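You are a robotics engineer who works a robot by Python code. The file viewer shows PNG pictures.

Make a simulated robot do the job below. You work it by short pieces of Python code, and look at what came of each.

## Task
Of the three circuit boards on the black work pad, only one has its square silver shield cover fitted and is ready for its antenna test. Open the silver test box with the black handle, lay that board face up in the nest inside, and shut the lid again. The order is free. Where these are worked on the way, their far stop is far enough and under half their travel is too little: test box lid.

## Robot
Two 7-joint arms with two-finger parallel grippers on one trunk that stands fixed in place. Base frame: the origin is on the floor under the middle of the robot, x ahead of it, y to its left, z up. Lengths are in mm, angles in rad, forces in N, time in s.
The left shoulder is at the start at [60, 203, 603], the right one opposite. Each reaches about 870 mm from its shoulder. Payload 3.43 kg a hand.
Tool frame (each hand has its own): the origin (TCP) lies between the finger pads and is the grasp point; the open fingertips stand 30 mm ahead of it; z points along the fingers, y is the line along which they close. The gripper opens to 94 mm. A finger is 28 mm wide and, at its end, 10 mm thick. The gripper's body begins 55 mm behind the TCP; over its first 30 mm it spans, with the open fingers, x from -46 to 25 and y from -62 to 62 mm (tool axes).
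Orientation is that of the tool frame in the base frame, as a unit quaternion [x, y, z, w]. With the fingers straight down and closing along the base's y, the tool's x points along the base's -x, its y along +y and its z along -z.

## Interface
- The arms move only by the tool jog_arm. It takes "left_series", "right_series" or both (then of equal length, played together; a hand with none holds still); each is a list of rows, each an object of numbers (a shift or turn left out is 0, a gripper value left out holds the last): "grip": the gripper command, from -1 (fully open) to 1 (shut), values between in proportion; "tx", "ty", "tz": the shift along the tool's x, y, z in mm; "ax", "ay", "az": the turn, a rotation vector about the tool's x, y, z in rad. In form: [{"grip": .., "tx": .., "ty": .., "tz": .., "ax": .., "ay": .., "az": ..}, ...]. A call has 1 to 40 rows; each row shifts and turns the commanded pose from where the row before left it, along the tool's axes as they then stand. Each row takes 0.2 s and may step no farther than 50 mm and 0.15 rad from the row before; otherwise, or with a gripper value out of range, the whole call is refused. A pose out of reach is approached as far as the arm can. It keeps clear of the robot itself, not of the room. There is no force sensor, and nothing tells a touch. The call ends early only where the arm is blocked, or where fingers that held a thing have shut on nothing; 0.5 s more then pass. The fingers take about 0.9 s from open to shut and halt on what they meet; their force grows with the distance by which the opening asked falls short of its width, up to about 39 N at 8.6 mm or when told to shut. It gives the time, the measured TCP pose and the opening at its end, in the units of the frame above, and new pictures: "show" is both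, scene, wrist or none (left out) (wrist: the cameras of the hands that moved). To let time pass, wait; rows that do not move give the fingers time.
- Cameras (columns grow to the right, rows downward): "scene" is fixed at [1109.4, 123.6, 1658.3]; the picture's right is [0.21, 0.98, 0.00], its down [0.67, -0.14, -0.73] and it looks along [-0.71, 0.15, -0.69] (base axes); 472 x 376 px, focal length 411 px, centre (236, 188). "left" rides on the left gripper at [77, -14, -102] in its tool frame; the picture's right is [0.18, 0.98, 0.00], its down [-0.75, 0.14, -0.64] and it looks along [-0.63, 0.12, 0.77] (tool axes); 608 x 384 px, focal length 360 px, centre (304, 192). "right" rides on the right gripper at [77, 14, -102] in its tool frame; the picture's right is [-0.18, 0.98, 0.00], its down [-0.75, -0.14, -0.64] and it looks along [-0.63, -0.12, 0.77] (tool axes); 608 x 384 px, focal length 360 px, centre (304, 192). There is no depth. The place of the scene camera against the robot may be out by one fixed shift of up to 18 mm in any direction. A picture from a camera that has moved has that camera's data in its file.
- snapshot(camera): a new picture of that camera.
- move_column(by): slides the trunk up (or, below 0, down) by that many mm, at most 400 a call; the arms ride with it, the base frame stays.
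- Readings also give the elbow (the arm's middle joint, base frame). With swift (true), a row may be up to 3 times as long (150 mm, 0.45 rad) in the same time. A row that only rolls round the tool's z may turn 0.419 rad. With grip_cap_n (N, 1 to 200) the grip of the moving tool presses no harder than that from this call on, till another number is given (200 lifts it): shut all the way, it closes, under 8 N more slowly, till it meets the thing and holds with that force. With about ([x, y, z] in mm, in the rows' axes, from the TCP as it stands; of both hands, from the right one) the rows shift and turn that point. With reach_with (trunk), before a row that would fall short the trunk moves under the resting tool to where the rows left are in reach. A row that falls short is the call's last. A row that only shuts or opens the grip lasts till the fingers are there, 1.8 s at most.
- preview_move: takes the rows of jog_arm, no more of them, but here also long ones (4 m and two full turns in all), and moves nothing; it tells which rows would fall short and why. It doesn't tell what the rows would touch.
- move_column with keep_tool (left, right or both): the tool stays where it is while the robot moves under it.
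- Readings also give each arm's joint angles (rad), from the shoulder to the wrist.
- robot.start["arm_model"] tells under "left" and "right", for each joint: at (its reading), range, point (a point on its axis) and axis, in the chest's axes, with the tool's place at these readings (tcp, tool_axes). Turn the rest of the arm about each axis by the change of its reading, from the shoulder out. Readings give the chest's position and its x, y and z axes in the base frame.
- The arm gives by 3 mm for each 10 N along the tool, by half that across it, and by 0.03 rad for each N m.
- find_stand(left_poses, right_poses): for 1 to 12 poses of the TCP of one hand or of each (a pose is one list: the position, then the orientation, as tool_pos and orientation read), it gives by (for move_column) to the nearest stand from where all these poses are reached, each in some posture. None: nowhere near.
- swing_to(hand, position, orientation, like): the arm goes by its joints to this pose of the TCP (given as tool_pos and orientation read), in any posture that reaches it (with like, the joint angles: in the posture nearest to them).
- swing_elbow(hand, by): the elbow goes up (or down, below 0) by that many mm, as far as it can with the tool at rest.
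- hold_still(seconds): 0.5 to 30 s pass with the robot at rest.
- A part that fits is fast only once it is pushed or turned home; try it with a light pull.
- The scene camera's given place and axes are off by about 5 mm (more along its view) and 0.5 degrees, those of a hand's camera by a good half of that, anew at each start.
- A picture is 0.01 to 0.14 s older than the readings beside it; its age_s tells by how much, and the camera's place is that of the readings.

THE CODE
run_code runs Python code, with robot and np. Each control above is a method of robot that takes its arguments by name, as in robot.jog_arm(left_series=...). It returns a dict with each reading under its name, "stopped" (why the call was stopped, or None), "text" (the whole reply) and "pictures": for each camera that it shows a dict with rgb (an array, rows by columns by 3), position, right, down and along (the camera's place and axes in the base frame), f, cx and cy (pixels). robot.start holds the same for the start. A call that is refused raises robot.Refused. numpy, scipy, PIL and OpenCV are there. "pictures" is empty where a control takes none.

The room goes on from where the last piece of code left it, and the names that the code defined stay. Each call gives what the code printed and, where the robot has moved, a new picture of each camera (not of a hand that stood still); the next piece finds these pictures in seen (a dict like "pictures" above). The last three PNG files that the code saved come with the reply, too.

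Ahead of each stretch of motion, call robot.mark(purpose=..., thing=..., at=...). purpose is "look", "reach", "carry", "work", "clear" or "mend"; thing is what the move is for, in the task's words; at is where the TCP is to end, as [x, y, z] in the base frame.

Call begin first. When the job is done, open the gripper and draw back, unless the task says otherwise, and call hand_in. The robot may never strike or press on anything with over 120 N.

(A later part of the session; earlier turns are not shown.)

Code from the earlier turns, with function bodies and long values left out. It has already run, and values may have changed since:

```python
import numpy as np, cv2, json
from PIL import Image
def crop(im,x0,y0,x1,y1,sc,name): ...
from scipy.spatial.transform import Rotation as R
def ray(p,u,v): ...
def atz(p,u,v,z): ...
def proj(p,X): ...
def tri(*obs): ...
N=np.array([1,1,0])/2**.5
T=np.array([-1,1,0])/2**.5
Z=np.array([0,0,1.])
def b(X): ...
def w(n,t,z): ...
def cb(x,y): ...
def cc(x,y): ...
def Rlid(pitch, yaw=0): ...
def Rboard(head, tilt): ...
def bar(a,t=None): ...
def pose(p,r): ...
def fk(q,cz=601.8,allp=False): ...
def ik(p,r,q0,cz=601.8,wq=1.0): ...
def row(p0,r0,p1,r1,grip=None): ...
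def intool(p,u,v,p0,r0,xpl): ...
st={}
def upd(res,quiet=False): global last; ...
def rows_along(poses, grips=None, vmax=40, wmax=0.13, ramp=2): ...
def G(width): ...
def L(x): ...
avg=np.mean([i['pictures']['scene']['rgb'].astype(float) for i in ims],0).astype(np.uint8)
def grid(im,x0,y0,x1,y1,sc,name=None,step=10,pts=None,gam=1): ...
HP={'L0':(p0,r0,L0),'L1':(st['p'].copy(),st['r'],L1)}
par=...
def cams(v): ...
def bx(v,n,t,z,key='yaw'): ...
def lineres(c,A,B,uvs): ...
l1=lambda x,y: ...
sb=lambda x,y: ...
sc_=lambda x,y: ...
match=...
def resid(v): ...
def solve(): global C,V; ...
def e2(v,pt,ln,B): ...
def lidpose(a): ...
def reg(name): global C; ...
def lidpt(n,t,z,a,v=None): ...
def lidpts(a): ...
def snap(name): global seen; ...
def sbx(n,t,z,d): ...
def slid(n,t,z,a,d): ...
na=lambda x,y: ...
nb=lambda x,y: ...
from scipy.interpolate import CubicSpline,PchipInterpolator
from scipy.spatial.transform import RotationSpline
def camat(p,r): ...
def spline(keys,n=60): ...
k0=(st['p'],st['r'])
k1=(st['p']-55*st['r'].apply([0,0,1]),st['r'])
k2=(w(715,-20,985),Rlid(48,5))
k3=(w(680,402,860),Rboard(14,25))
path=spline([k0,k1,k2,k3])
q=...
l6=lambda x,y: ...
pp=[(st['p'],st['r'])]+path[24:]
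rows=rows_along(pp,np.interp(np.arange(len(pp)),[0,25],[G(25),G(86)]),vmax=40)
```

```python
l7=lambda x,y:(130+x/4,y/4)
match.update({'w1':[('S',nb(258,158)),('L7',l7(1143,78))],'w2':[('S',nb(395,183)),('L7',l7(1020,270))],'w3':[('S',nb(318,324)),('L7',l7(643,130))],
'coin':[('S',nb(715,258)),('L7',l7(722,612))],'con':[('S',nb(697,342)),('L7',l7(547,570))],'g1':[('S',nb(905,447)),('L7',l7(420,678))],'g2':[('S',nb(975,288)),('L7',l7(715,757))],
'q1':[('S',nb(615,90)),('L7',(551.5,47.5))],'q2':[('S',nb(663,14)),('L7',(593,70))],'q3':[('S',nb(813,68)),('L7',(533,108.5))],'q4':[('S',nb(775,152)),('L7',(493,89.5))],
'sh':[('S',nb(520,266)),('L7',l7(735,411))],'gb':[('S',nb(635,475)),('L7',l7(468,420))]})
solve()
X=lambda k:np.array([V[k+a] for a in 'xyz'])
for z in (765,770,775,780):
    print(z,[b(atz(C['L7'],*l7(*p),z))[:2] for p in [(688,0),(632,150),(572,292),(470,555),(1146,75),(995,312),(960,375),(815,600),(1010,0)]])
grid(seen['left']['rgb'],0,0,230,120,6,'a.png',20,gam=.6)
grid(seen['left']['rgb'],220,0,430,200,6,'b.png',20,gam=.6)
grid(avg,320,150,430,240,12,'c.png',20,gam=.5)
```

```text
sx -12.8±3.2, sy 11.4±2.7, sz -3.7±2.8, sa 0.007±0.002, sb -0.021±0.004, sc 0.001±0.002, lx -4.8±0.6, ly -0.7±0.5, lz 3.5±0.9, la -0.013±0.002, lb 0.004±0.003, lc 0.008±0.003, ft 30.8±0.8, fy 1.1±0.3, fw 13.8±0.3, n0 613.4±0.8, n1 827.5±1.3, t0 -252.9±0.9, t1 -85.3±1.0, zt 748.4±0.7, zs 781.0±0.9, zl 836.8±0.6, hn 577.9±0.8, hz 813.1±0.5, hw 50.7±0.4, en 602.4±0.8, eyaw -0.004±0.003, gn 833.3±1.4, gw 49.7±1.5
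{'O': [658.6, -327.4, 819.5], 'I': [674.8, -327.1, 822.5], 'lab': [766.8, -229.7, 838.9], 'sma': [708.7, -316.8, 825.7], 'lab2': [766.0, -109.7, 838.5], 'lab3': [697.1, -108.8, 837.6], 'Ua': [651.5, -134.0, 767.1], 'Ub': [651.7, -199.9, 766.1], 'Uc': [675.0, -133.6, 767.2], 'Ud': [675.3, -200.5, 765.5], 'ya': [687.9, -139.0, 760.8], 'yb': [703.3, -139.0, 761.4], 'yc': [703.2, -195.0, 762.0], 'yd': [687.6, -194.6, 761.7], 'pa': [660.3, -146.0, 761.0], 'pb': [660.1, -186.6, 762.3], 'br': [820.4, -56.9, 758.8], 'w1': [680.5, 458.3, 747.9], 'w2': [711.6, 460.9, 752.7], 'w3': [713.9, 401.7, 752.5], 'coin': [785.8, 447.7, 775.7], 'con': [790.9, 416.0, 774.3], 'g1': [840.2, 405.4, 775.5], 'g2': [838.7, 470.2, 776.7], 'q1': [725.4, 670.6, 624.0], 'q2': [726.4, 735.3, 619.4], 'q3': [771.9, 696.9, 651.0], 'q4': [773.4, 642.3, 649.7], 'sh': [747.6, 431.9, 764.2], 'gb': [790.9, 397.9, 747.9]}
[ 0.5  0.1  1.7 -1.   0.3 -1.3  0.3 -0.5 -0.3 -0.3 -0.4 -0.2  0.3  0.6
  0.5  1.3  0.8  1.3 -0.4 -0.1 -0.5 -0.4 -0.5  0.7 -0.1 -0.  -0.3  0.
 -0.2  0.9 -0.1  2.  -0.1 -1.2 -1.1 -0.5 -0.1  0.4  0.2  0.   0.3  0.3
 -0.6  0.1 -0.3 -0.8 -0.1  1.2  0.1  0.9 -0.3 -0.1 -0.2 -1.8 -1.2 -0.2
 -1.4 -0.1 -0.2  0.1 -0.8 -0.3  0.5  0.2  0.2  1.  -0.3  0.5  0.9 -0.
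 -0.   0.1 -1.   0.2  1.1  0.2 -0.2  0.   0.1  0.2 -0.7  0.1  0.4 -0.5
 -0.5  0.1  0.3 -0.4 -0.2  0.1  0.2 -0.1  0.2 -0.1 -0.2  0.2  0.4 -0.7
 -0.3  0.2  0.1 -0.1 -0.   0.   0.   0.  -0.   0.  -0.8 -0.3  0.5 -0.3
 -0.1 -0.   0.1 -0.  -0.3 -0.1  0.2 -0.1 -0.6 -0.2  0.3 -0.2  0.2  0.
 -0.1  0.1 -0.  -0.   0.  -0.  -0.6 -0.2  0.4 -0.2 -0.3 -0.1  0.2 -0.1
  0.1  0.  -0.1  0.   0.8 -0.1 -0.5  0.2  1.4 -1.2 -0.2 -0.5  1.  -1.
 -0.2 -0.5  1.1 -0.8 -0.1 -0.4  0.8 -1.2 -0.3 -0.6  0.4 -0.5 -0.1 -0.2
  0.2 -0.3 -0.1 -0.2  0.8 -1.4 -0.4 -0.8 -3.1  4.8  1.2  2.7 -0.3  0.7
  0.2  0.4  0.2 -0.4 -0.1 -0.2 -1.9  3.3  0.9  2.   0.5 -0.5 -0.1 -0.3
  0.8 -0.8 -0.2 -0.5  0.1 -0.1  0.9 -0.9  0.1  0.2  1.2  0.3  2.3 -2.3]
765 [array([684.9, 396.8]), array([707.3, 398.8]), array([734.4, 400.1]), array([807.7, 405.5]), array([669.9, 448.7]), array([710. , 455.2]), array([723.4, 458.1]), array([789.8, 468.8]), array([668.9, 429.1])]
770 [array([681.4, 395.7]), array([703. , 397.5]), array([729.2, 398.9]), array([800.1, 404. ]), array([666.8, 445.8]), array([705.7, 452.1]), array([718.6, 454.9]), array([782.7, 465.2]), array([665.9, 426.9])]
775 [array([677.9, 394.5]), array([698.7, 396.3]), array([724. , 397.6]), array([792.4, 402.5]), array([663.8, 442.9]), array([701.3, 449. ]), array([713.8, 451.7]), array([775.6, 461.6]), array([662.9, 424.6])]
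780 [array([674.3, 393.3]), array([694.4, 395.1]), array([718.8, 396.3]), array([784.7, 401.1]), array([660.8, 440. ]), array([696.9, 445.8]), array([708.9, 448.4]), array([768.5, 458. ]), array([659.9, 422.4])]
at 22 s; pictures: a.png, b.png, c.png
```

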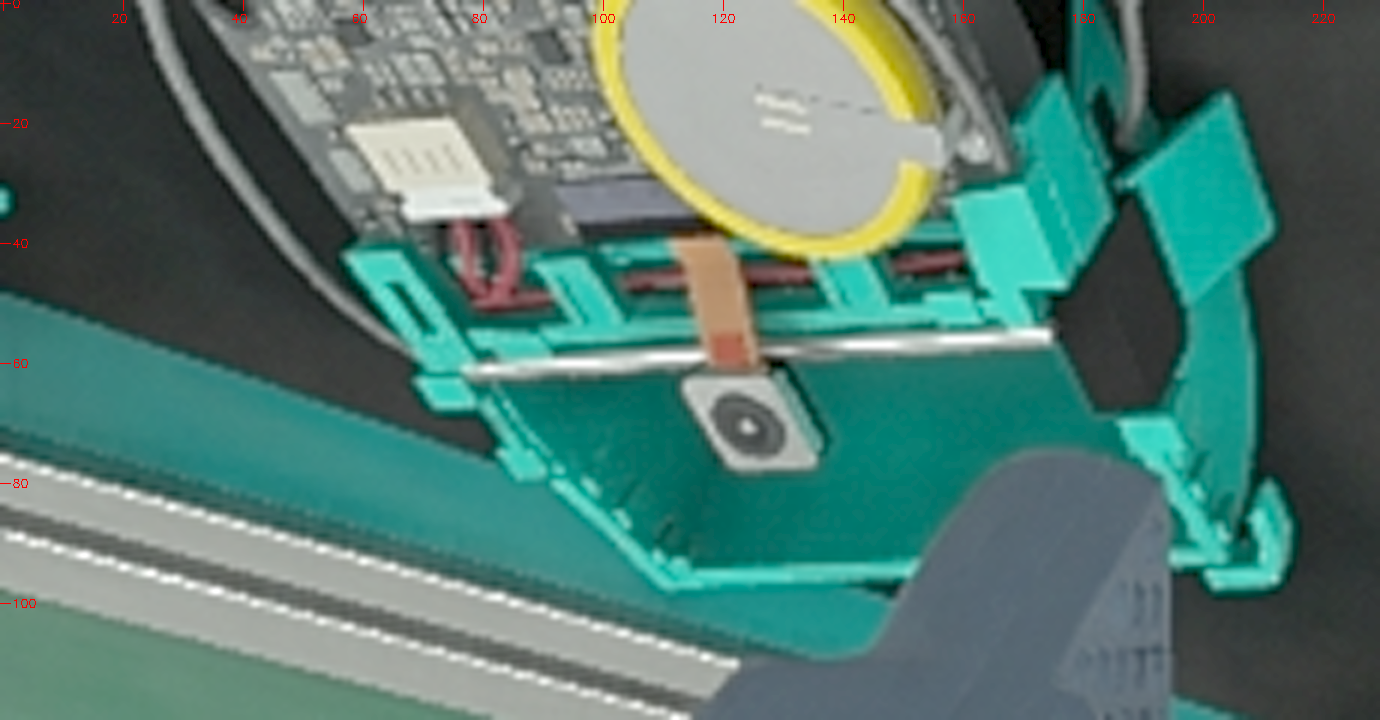

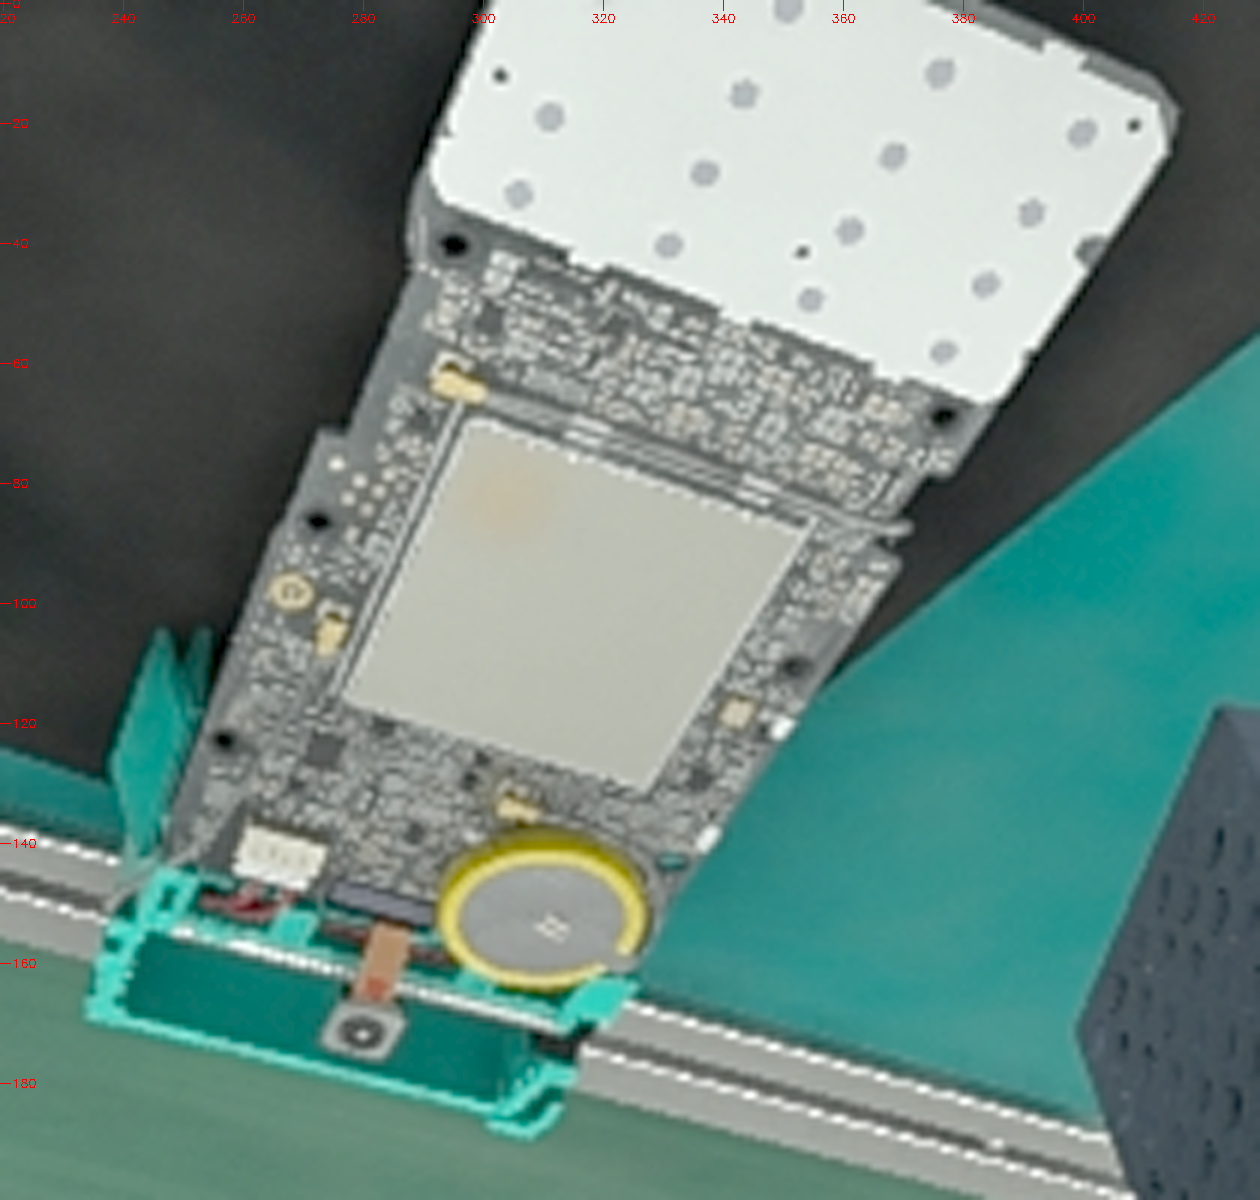

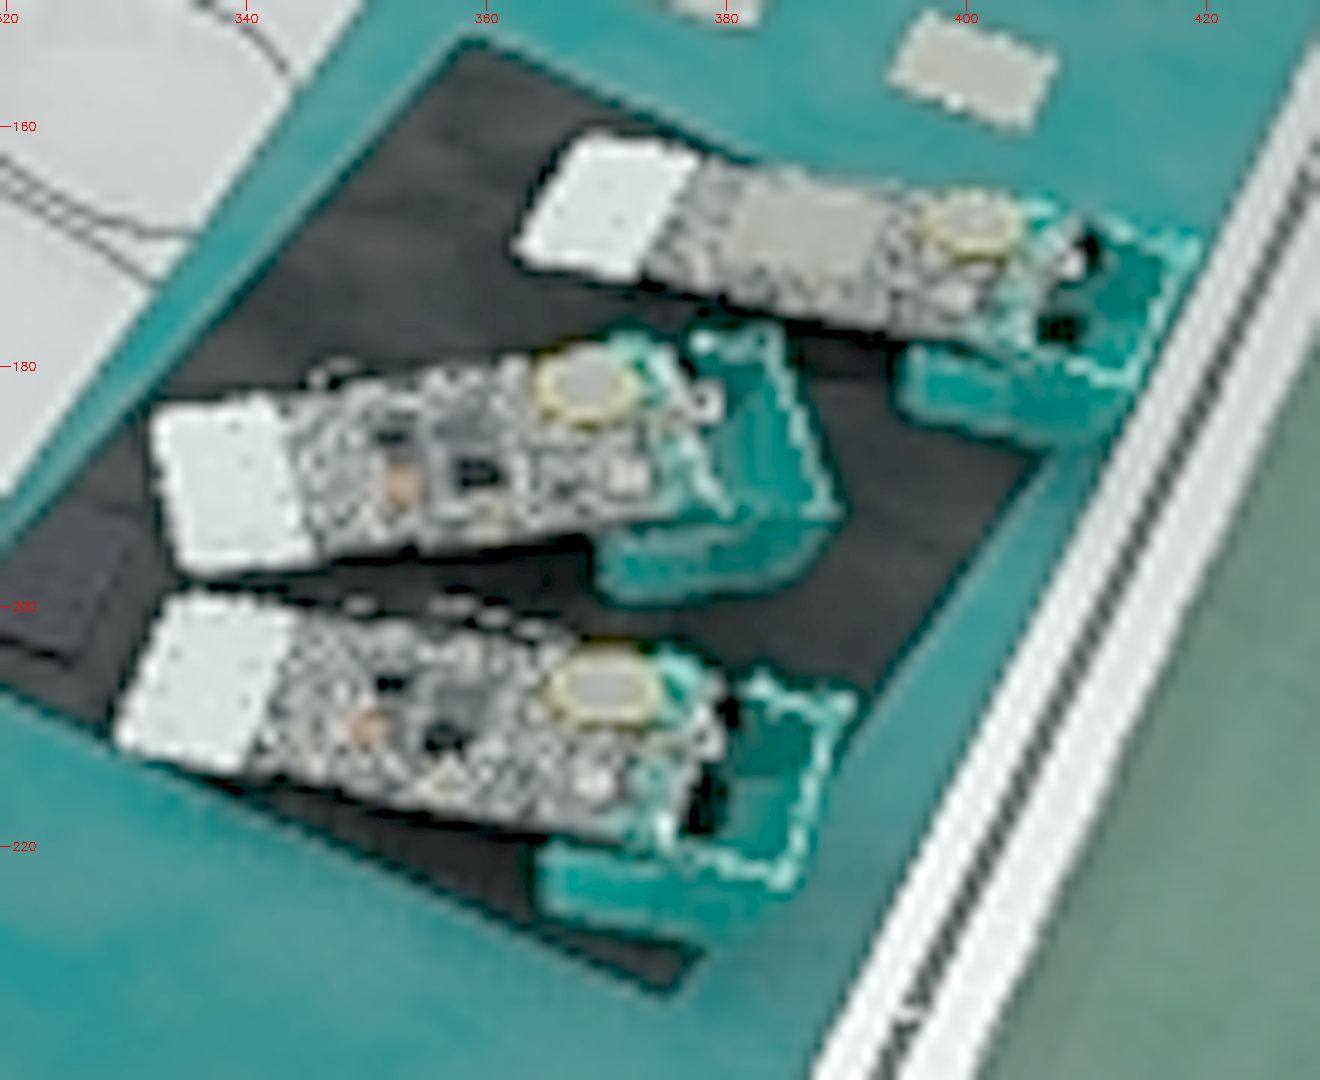

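```python
c8=lambda x,y:(300+x/8,130+y/8)
for k,p in zip(('q1','q2','q3','q4'),[(573,151),(603,106),(686,134),(659,181)]):
    match[k][0]=('S',c8(*p))
    for a in 'xyz':del par[k+a]
# allow a small pose error of this one wrist picture
solve()
print([b(atz(C['S'],*p,V['zt']+1)) for p in [(320+470/12,150+37/12),(320+1045/12,150+455/12)]],[b(atz(C['L7'],*p,V['zt']+1)) for p in [(497,0),(362,111),(195,116),(238,131)]])
```

```text
sx -3.1±3.0, sy 11.3±2.7, sz -14.7±2.9, sa 0.008±0.002, sb -0.006±0.004, sc 0.004±0.002, lx -5.6±0.6, ly 0.2±0.6, lz 2.7±0.9, la -0.004±0.003, lb 0.006±0.003, lc 0.002±0.003, ft 29.8±0.8, fy 0.9±0.3, fw 13.7±0.3, n0 611.8±0.9, n1 825.6±1.3, t0 -252.4±0.9, t1 -84.9±1.0, zt 749.0±0.7, zs 781.0±0.9, zl 836.8±0.6, hn 576.4±0.8, hz 813.6±0.5, hw 50.5±0.4, en 600.5±0.8, eyaw 0.003±0.003, gn 830.8±1.5, gw 49.8±1.5
{'O': [658.0, -326.9, 819.3], 'I': [674.2, -326.5, 822.1], 'lab': [765.3, -228.8, 837.4], 'sma': [707.8, -316.1, 824.9], 'lab2': [763.9, -109.0, 837.2], 'lab3': [695.2, -108.4, 837.0], 'Ua': [650.1, -134.2, 769.8], 'Ub': [650.5, -200.1, 768.6], 'Uc': [673.4, -133.7, 769.7], 'Ud': [674.0, -200.6, 767.8], 'ya': [686.2, -139.1, 763.2], 'yb': [701.5, -139.0, 763.6], 'yc': [701.7, -195.0, 764.1], 'yd': [686.2, -194.6, 763.9], 'pa': [658.8, -146.1, 763.6], 'pb': [658.8, -186.8, 764.9], 'br': [817.5, -56.5, 760.1], 'w1': [676.0, 453.2, 756.0], 'w2': [706.8, 456.7, 759.2], 'w3': [709.6, 399.8, 758.9], 'coin': [781.2, 445.7, 779.6], 'con': [786.4, 414.7, 778.4], 'g1': [835.8, 404.5, 779.1], 'g2': [834.1, 468.4, 780.0], 'q1': [660.0, 530.7, 751.2], 'q2': [660.1, 565.5, 751.3], 'q3': [697.6, 566.6, 751.9], 'q4': [698.1, 531.9, 750.0], 'sh': [742.9, 429.6, 769.3], 'gb': [786.2, 396.6, 752.8]}
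[ 0.5  0.1  1.7 -1.2  0.5 -0.9  0.5 -0.3  0.2  0.1  0.1 -0.1 -0.1  0.5
  0.1  0.9  0.5  0.4 -0.3  0.1 -0.6 -0.3 -0.3  0.3  0.   0.4 -0.3  0.4
  0.   0.1 -0.1  1.2  0.1 -1.  -1.  -0.4 -0.1  0.3  0.8  0.5 -0.2  0.3
 -0.3  0.  -0.1 -0.   0.   1.   0.   0.7  0.2  0.4 -0.1 -1.2 -1.  -0.3
 -1.2  0.2 -0.4 -0.1 -0.4 -0.   0.4 -0.2  0.3  1.1 -0.6  0.3  0.3  0.1
 -0.1  0.4 -1.   0.5  1.1 -0.  -0.1  0.1  0.   0.1 -0.5  0.1  0.3 -0.4
 -0.3  0.1  0.2 -0.2 -0.   0.   0.  -0.   0.4 -0.2 -0.3  0.4  0.3 -0.5
 -0.2  0.1 -0.1  0.1  0.  -0.   0.1  0.1 -0.1  0.  -0.7 -0.3  0.4 -0.3
 -0.  -0.   0.  -0.  -0.2 -0.1  0.1 -0.1 -0.5 -0.1  0.3 -0.2  0.3  0.1
 -0.2  0.1  0.1  0.  -0.1  0.1 -0.4 -0.1  0.3 -0.2 -0.2 -0.1  0.1 -0.1
  0.2  0.1 -0.1  0.1  0.8 -0.1 -0.6  0.2  0.5 -0.4 -0.1 -0.2 -0.   0.
  0.   0.   0.6 -0.4 -0.1 -0.2  0.  -0.  -0.  -0.  -0.3  0.3  0.1  0.2
 -0.3  0.4  0.1  0.3  0.1 -0.1 -0.  -0.1  0.2 -0.3 -0.  -0.1 -0.3  0.6
  0.1  0.2 -0.2  0.4  0.1  0.1  0.  -0.1 -0.  -0.  -0.3  0.3  0.1  0.2
  0.3 -0.3 -0.1 -0.2  0.4 -0.1  0.5 -0.6 -0.3 -0.7  0.6 -0.3  2.2 -2.7]
[array([631.9, 484. , 750. ]), array([822.5, 401.2, 750. ])] [array([653.7, 483.7, 750. ]), array([755.9, 472.1, 750. ]), array([822.5, 365.2, 750. ]), array([825.2, 399.6, 750. ])]
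at 22 s; pictures: none, as the robot has not moved
```

```python
def zb(n): return 755.3+(n-676)*0.155
def rect(c,im,n0,n1,t0,t1,zf,sc=6,name=None,gam=.7):
    nn,tt=np.meshgrid(np.arange(n0,n1,1/sc),np.arange(t1,t0,-1/sc))
    P=nn[...,None]*N+tt[...,None]*T+np.broadcast_to(zf(nn),nn.shape)[...,None]*Z;uv=(proj(c,P)-.5).astype(np.float32)
    o=cv2.remap(im,uv[...,0],uv[...,1],cv2.INTER_CUBIC);o=(255*(o/255.)**gam).astype(np.uint8)
    for n in range(-(-n0//10)*10,n1,10):
        for t in range(-(-t0//10)*10,t1,10): cv2.circle(o,(int((n-n0)*sc),int((t1-t)*sc)),2,(255,0,0),-1)
        cv2.putText(o,str(n),(int((n-n0)*sc)-14,14),0,.45,(255,255,0),1)
    for t in range(-(-t0//10)*10,t1,10): cv2.putText(o,str(t),(2,int((t1-t)*sc)+4),0,.45,(255,255,0),1)
    if name:Image.fromarray(o).save(name)
    return o
rect(C['L7'],HP['L7'][2]['rgb'],660,860,350,490,zb,6,'a.png')
rect(C['S'],avg,620,860,300,490,zb,5,'b.png')
rect(C['L6'],HP['L6'][2]['rgb'],615,850,-260,-80,lambda n:769,5,'c.png')
```

```text
at 22 s; pictures: a.png, b.png, c.png
```

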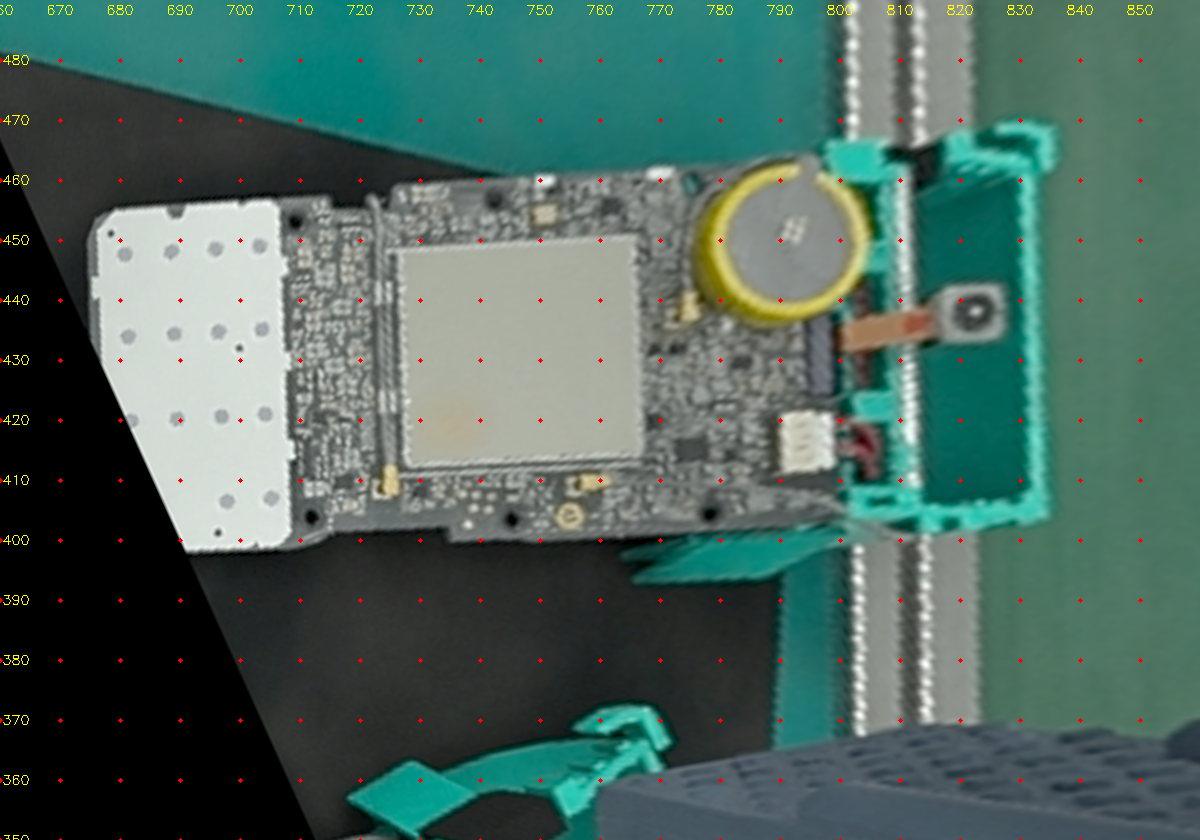

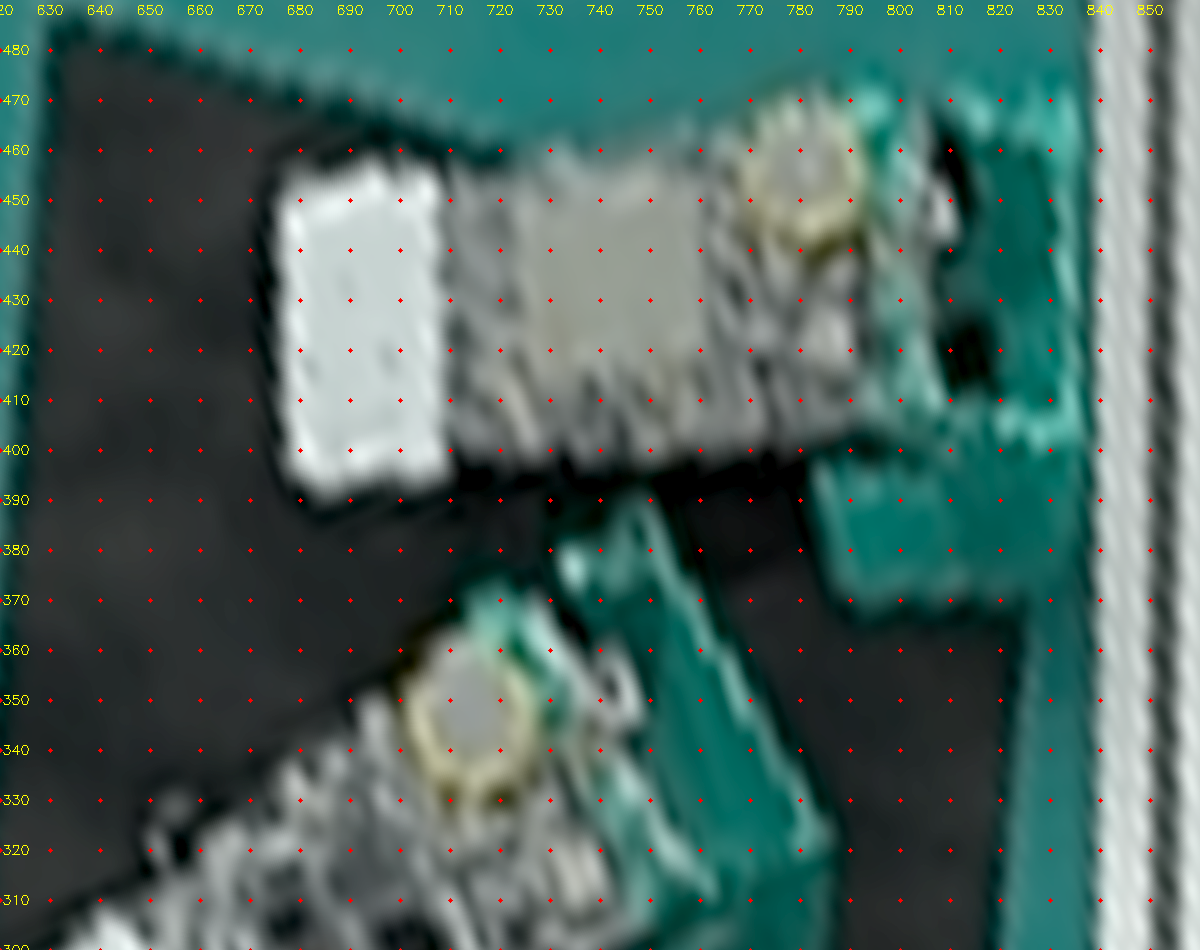

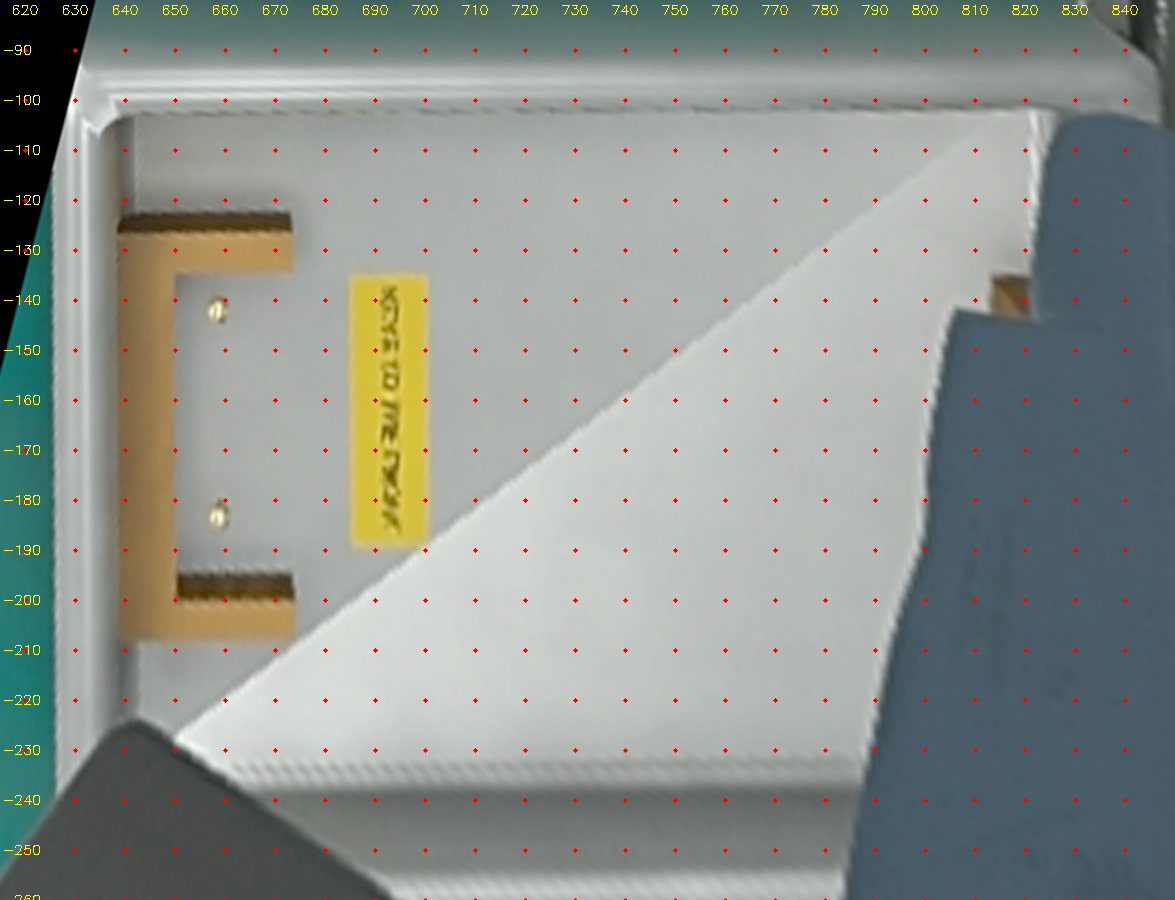

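```python
rg=Rboard(2.7,24);pg=w(748,430.1,788.8)
pa=pg-34*rg.apply([0,0,1])
rows=rows_along([(st['p'],st['r']),(pa,rg)],G(73),vmax=25)
print(robot.preview_move(left_series=rows+[row(pa,rg,pg,rg)])['text'])
robot.mark(purpose='reach',thing='circuit board with the silver shield cover',at=L(pg))
upd(robot.jog_arm(left_series=rows));print(b(st['p']-pa),(st['r']*rg.inv()).as_rotvec())
snap('L8')
rect(C['L8'],seen['left']['rgb'],660,860,350,490,zb,6,'a.png')
grid(seen['scene']['rgb'],330,110,440,210,10,'b.png',20,pts=[proj(C['S'],st['p']+st['r'].apply([x,-47,30]))-.5 for x in(-14,14)])
```

```text
every row is in reach
stopped None t 24.3 p [217.3 822.4 822. ] bench [735.2 427.9 822. ] w 74.8 q [ 1.042  0.45  -0.677  0.635  0.559  1.438 -0.66 ] cz 690.8 elbow [413.4 231.7 911.9]
[ 1.  -1.6  2.1] [ 0.    -0.002  0.003]
at 24 s; pictures: scene, left, a.png, b.png
```

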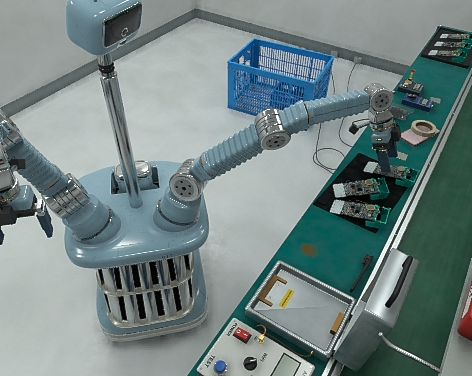

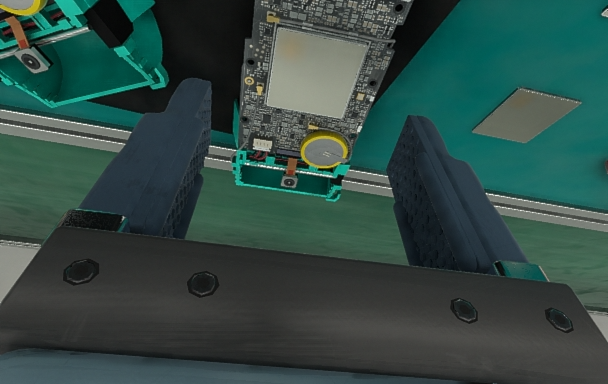

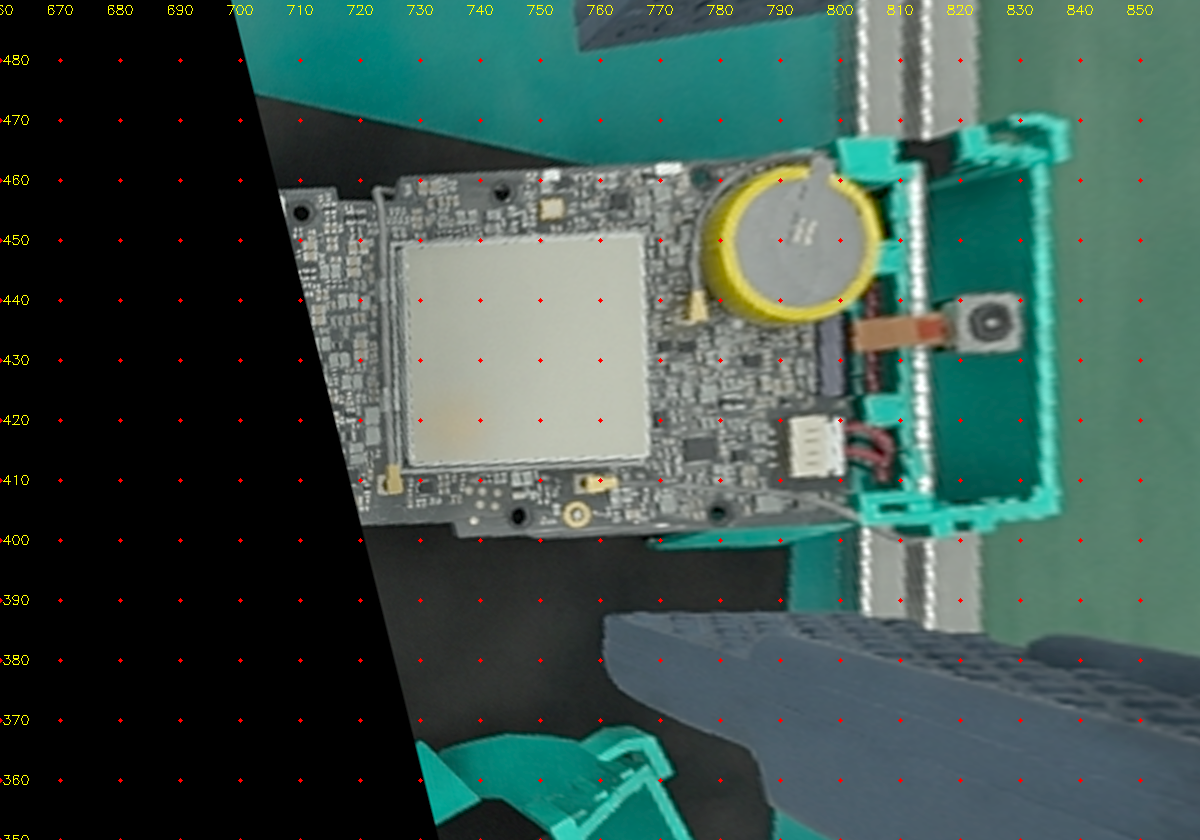

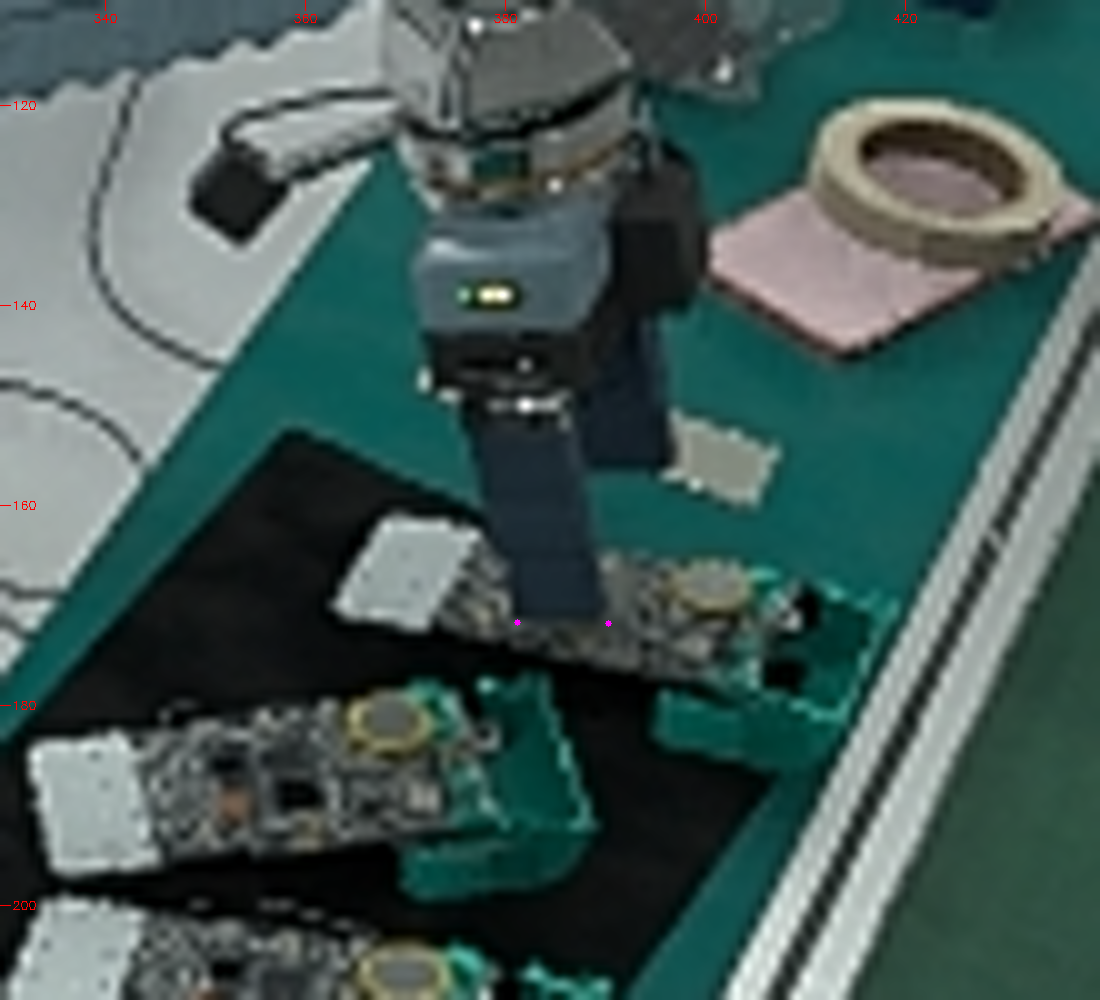

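```python
for k,(p,r,c) in HP.items(): print(k,r.inv().apply(c['position']-p).round(1),r.inv().apply(c['along']))
pg=w(748.3,430.6,789.2)
rows=rows_along([(st['p'],st['r']),(pg,rg)],vmax=14,ramp=1)
upd(robot.jog_arm(left_series=rows));print(b(st['p']-pg),(st['r']*rg.inv()).as_rotvec())
snap('L9')
rect(C['L9'],seen['left']['rgb'],660,860,350,490,zb,6,'a.png')
grid(seen['scene']['rgb'],330,110,440,210,10,'b.png',20,gam=.7)
```

```text
L0 [  77.9  -15.5 -100.9] [-0.631  0.119  0.766]
L1 [  78.4  -14.9 -101.8] [-0.632  0.117  0.766]
L2 [  78.1  -14.8 -100.2] [-0.631  0.119  0.766]
L3 [  76.3  -13.2 -101.9] [-0.631  0.12   0.767]
L4 [  77.   -14.3 -102.1] [-0.631  0.118  0.767]
L5 [  78.6  -14.4 -102.2] [-0.632  0.117  0.766]
L6 [  76.6  -13.6 -101.4] [-0.631  0.118  0.766]
L7 [ 76.9 -15.2 -99.2] [-0.632  0.119  0.765]
L8 [  77.4  -13.7 -100.8] [-0.631  0.121  0.766]
stopped None t 25.6 p [226.7 831.3 788.2] bench [748.1 427.5 788.2] w 74.8 q [ 1.018  0.466 -0.67   0.723  0.552  1.342 -0.681] cz 690.8 elbow [418.1 226.8 908.6]
[-0.2 -3.1 -1. ] [-0.001 -0.     0.003]
at 26 s; pictures: scene, left, a.png, b.png
```

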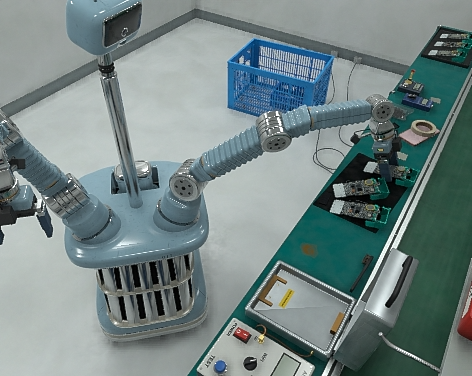

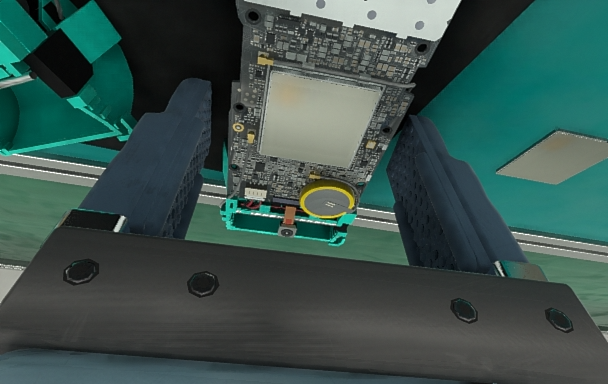

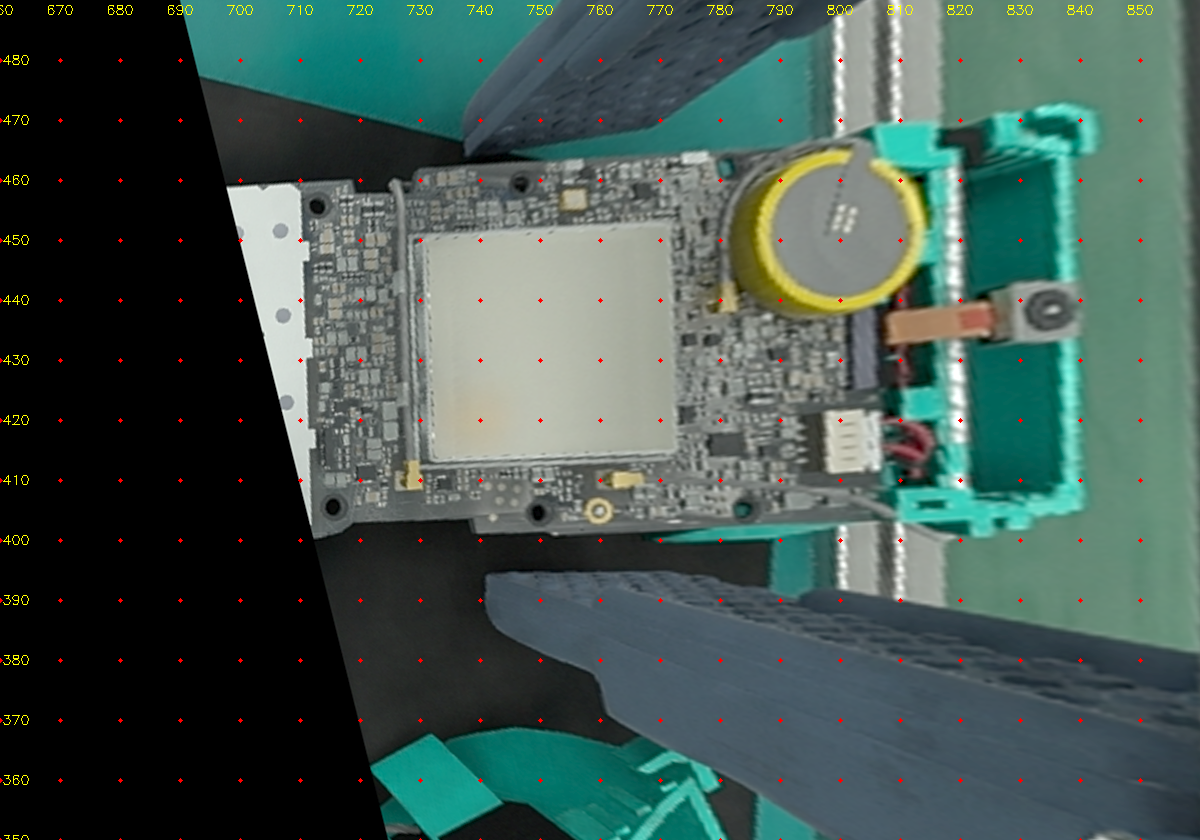

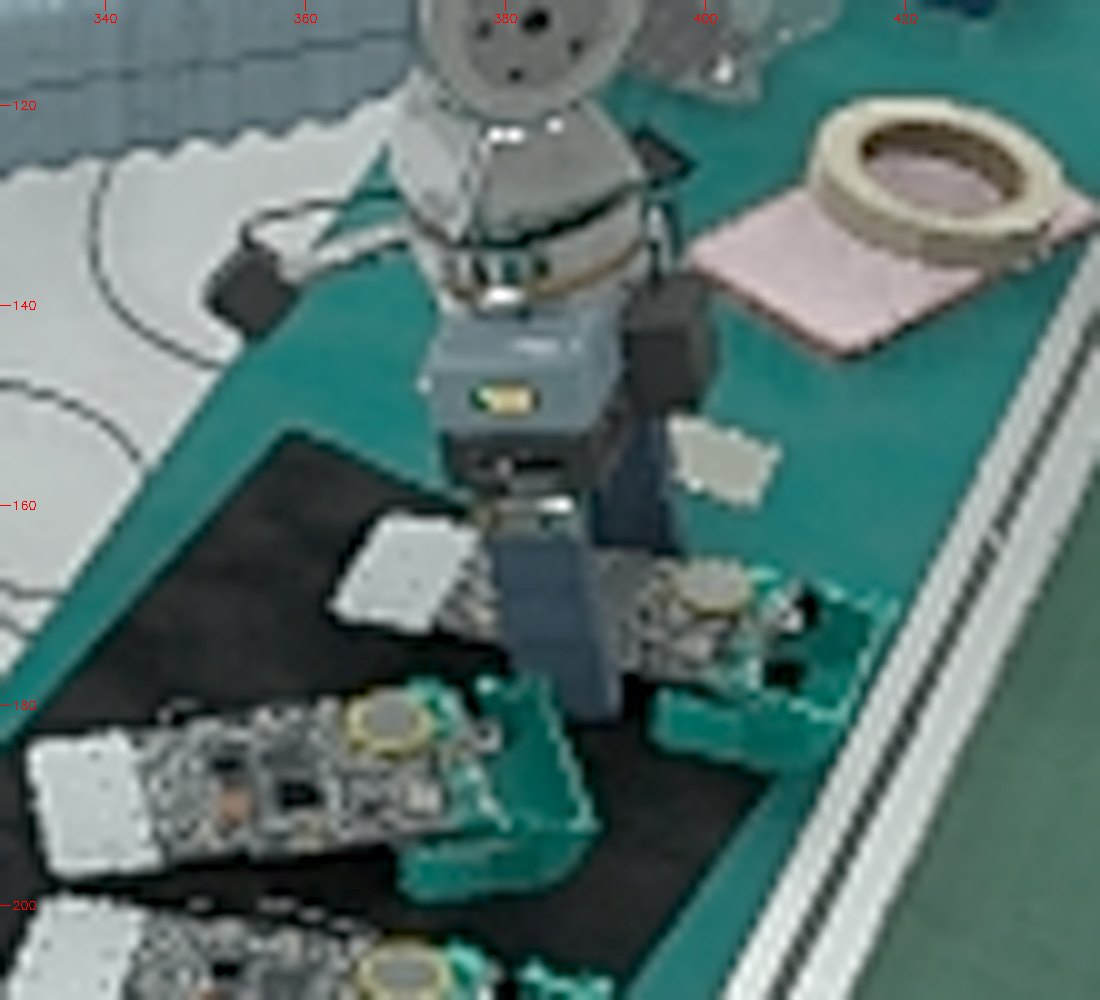

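```python
upd(robot.jog_arm(left_series=[{'ty':1.8,'grip':G(69)},{'grip':1}],grip_cap_n=20))
snap('L10');GR=(st['p'].copy(),st['r'])
rect(C['L10'],seen['left']['rgb'],660,860,350,490,zb,6,'a.png')
rn=Rboard(0,24)
keys=[(st['p'],st['r']),(w(730,426,826),Rboard(2.7,25)),(w(700,330,868),Rboard(2,26)),(w(700,-60,872),Rboard(0,25)),(w(712,-167,850),rn)]
path=spline(keys,80);rows=rows_along(path,vmax=38,ramp=3);print(len(rows),robot.preview_move(left_series=rows)['text'])
print([b(p).tolist() for p,r in path[::6]])
```

```text
stopped None t 26.8 p [223.3 834.5 786.8] bench [748.  432.2 786.8] w 59.6 q [ 1.035  0.48  -0.667  0.698  0.559  1.358 -0.681] cz 690.8 elbow [422.8 232.3 904.6]
21 every row is in reach
[[748.0, 432.2, 786.8], [727.9, 424.3, 829.4], [710.0, 386.5, 854.9], [700.1, 333.7, 867.8], [700.0, 286.9, 869.0], [700.0, 238.6, 869.9], [700.0, 189.0, 870.6], [700.0, 138.6, 871.2], [700.0, 87.8, 871.6], [700.0, 37.1, 871.8], [700.0, -13.2, 872.0], [700.0, -62.5, 872.0], [703.8, -110.9, 865.1], [710.9, -159.0, 852.1]]
at 27 s; pictures: scene, left, a.png
```

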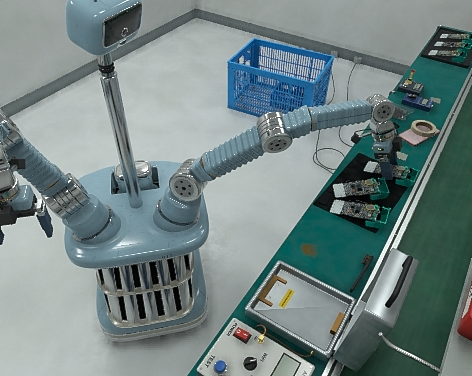

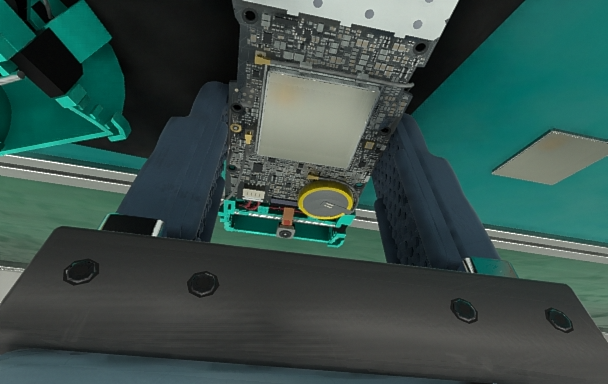

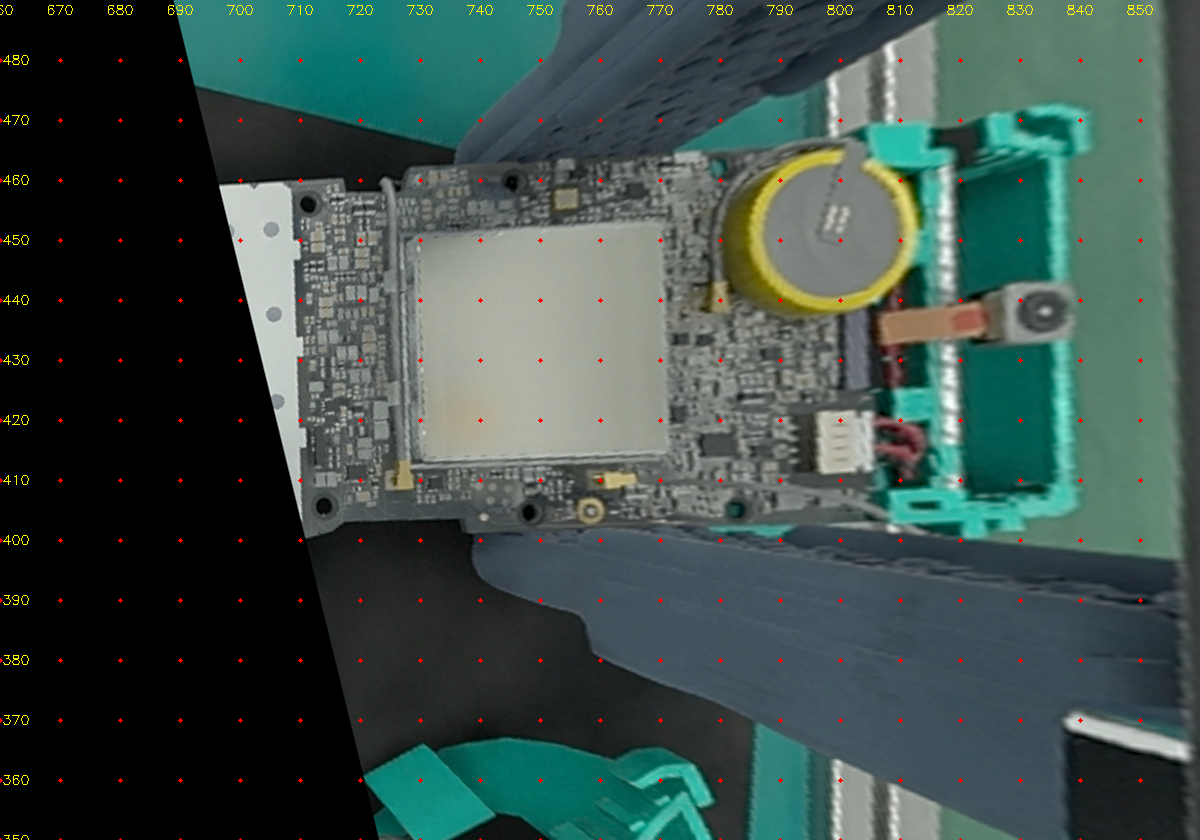

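```python
pc=w(748.3,430.5,788)
ph=w(724,-167,832)
keys=[(pc,rg),(w(733,429,826),Rboard(2.7,25)),(w(703,330,866),Rboard(2,26)),(w(708,-50,866),Rboard(0,25)),(w(719,-150,848),rn),(ph,rn)]
path=spline(keys,100);rows=rows_along(path,vmax=38,ramp=4);pv=robot.preview_move(left_series=rows)['text'];print(len(rows),pv)
robot.mark(purpose='carry',thing='circuit board with the silver shield cover, to the nest',at=L(w(726,-167,799)))
if 'every row' in pv:
    upd(robot.jog_arm(left_series=rows));print(b(st['p']-ph),(st['r']*rn.inv()).as_rotvec())
    snap('L11')
    grid(seen['left']['rgb'],130,0,500,270,4,'a.png',20)
    grid(seen['scene']['rgb'],230,210,380,370,7,'b.png',20)
```

```text
22 every row is in reach
stopped None t 32.2 p [627.6 391.7 830.7] bench [ 720.8 -166.8  830.7] w 59.5 q [-0.066  0.497 -0.155  0.969 -0.545  1.328  0.716] cz 689.4 elbow [385.4  27.2 960.4]
[-3.2  0.2 -1.3] [-0.002  0.001  0.004]
at 32 s; pictures: scene, left, a.png, b.png
```

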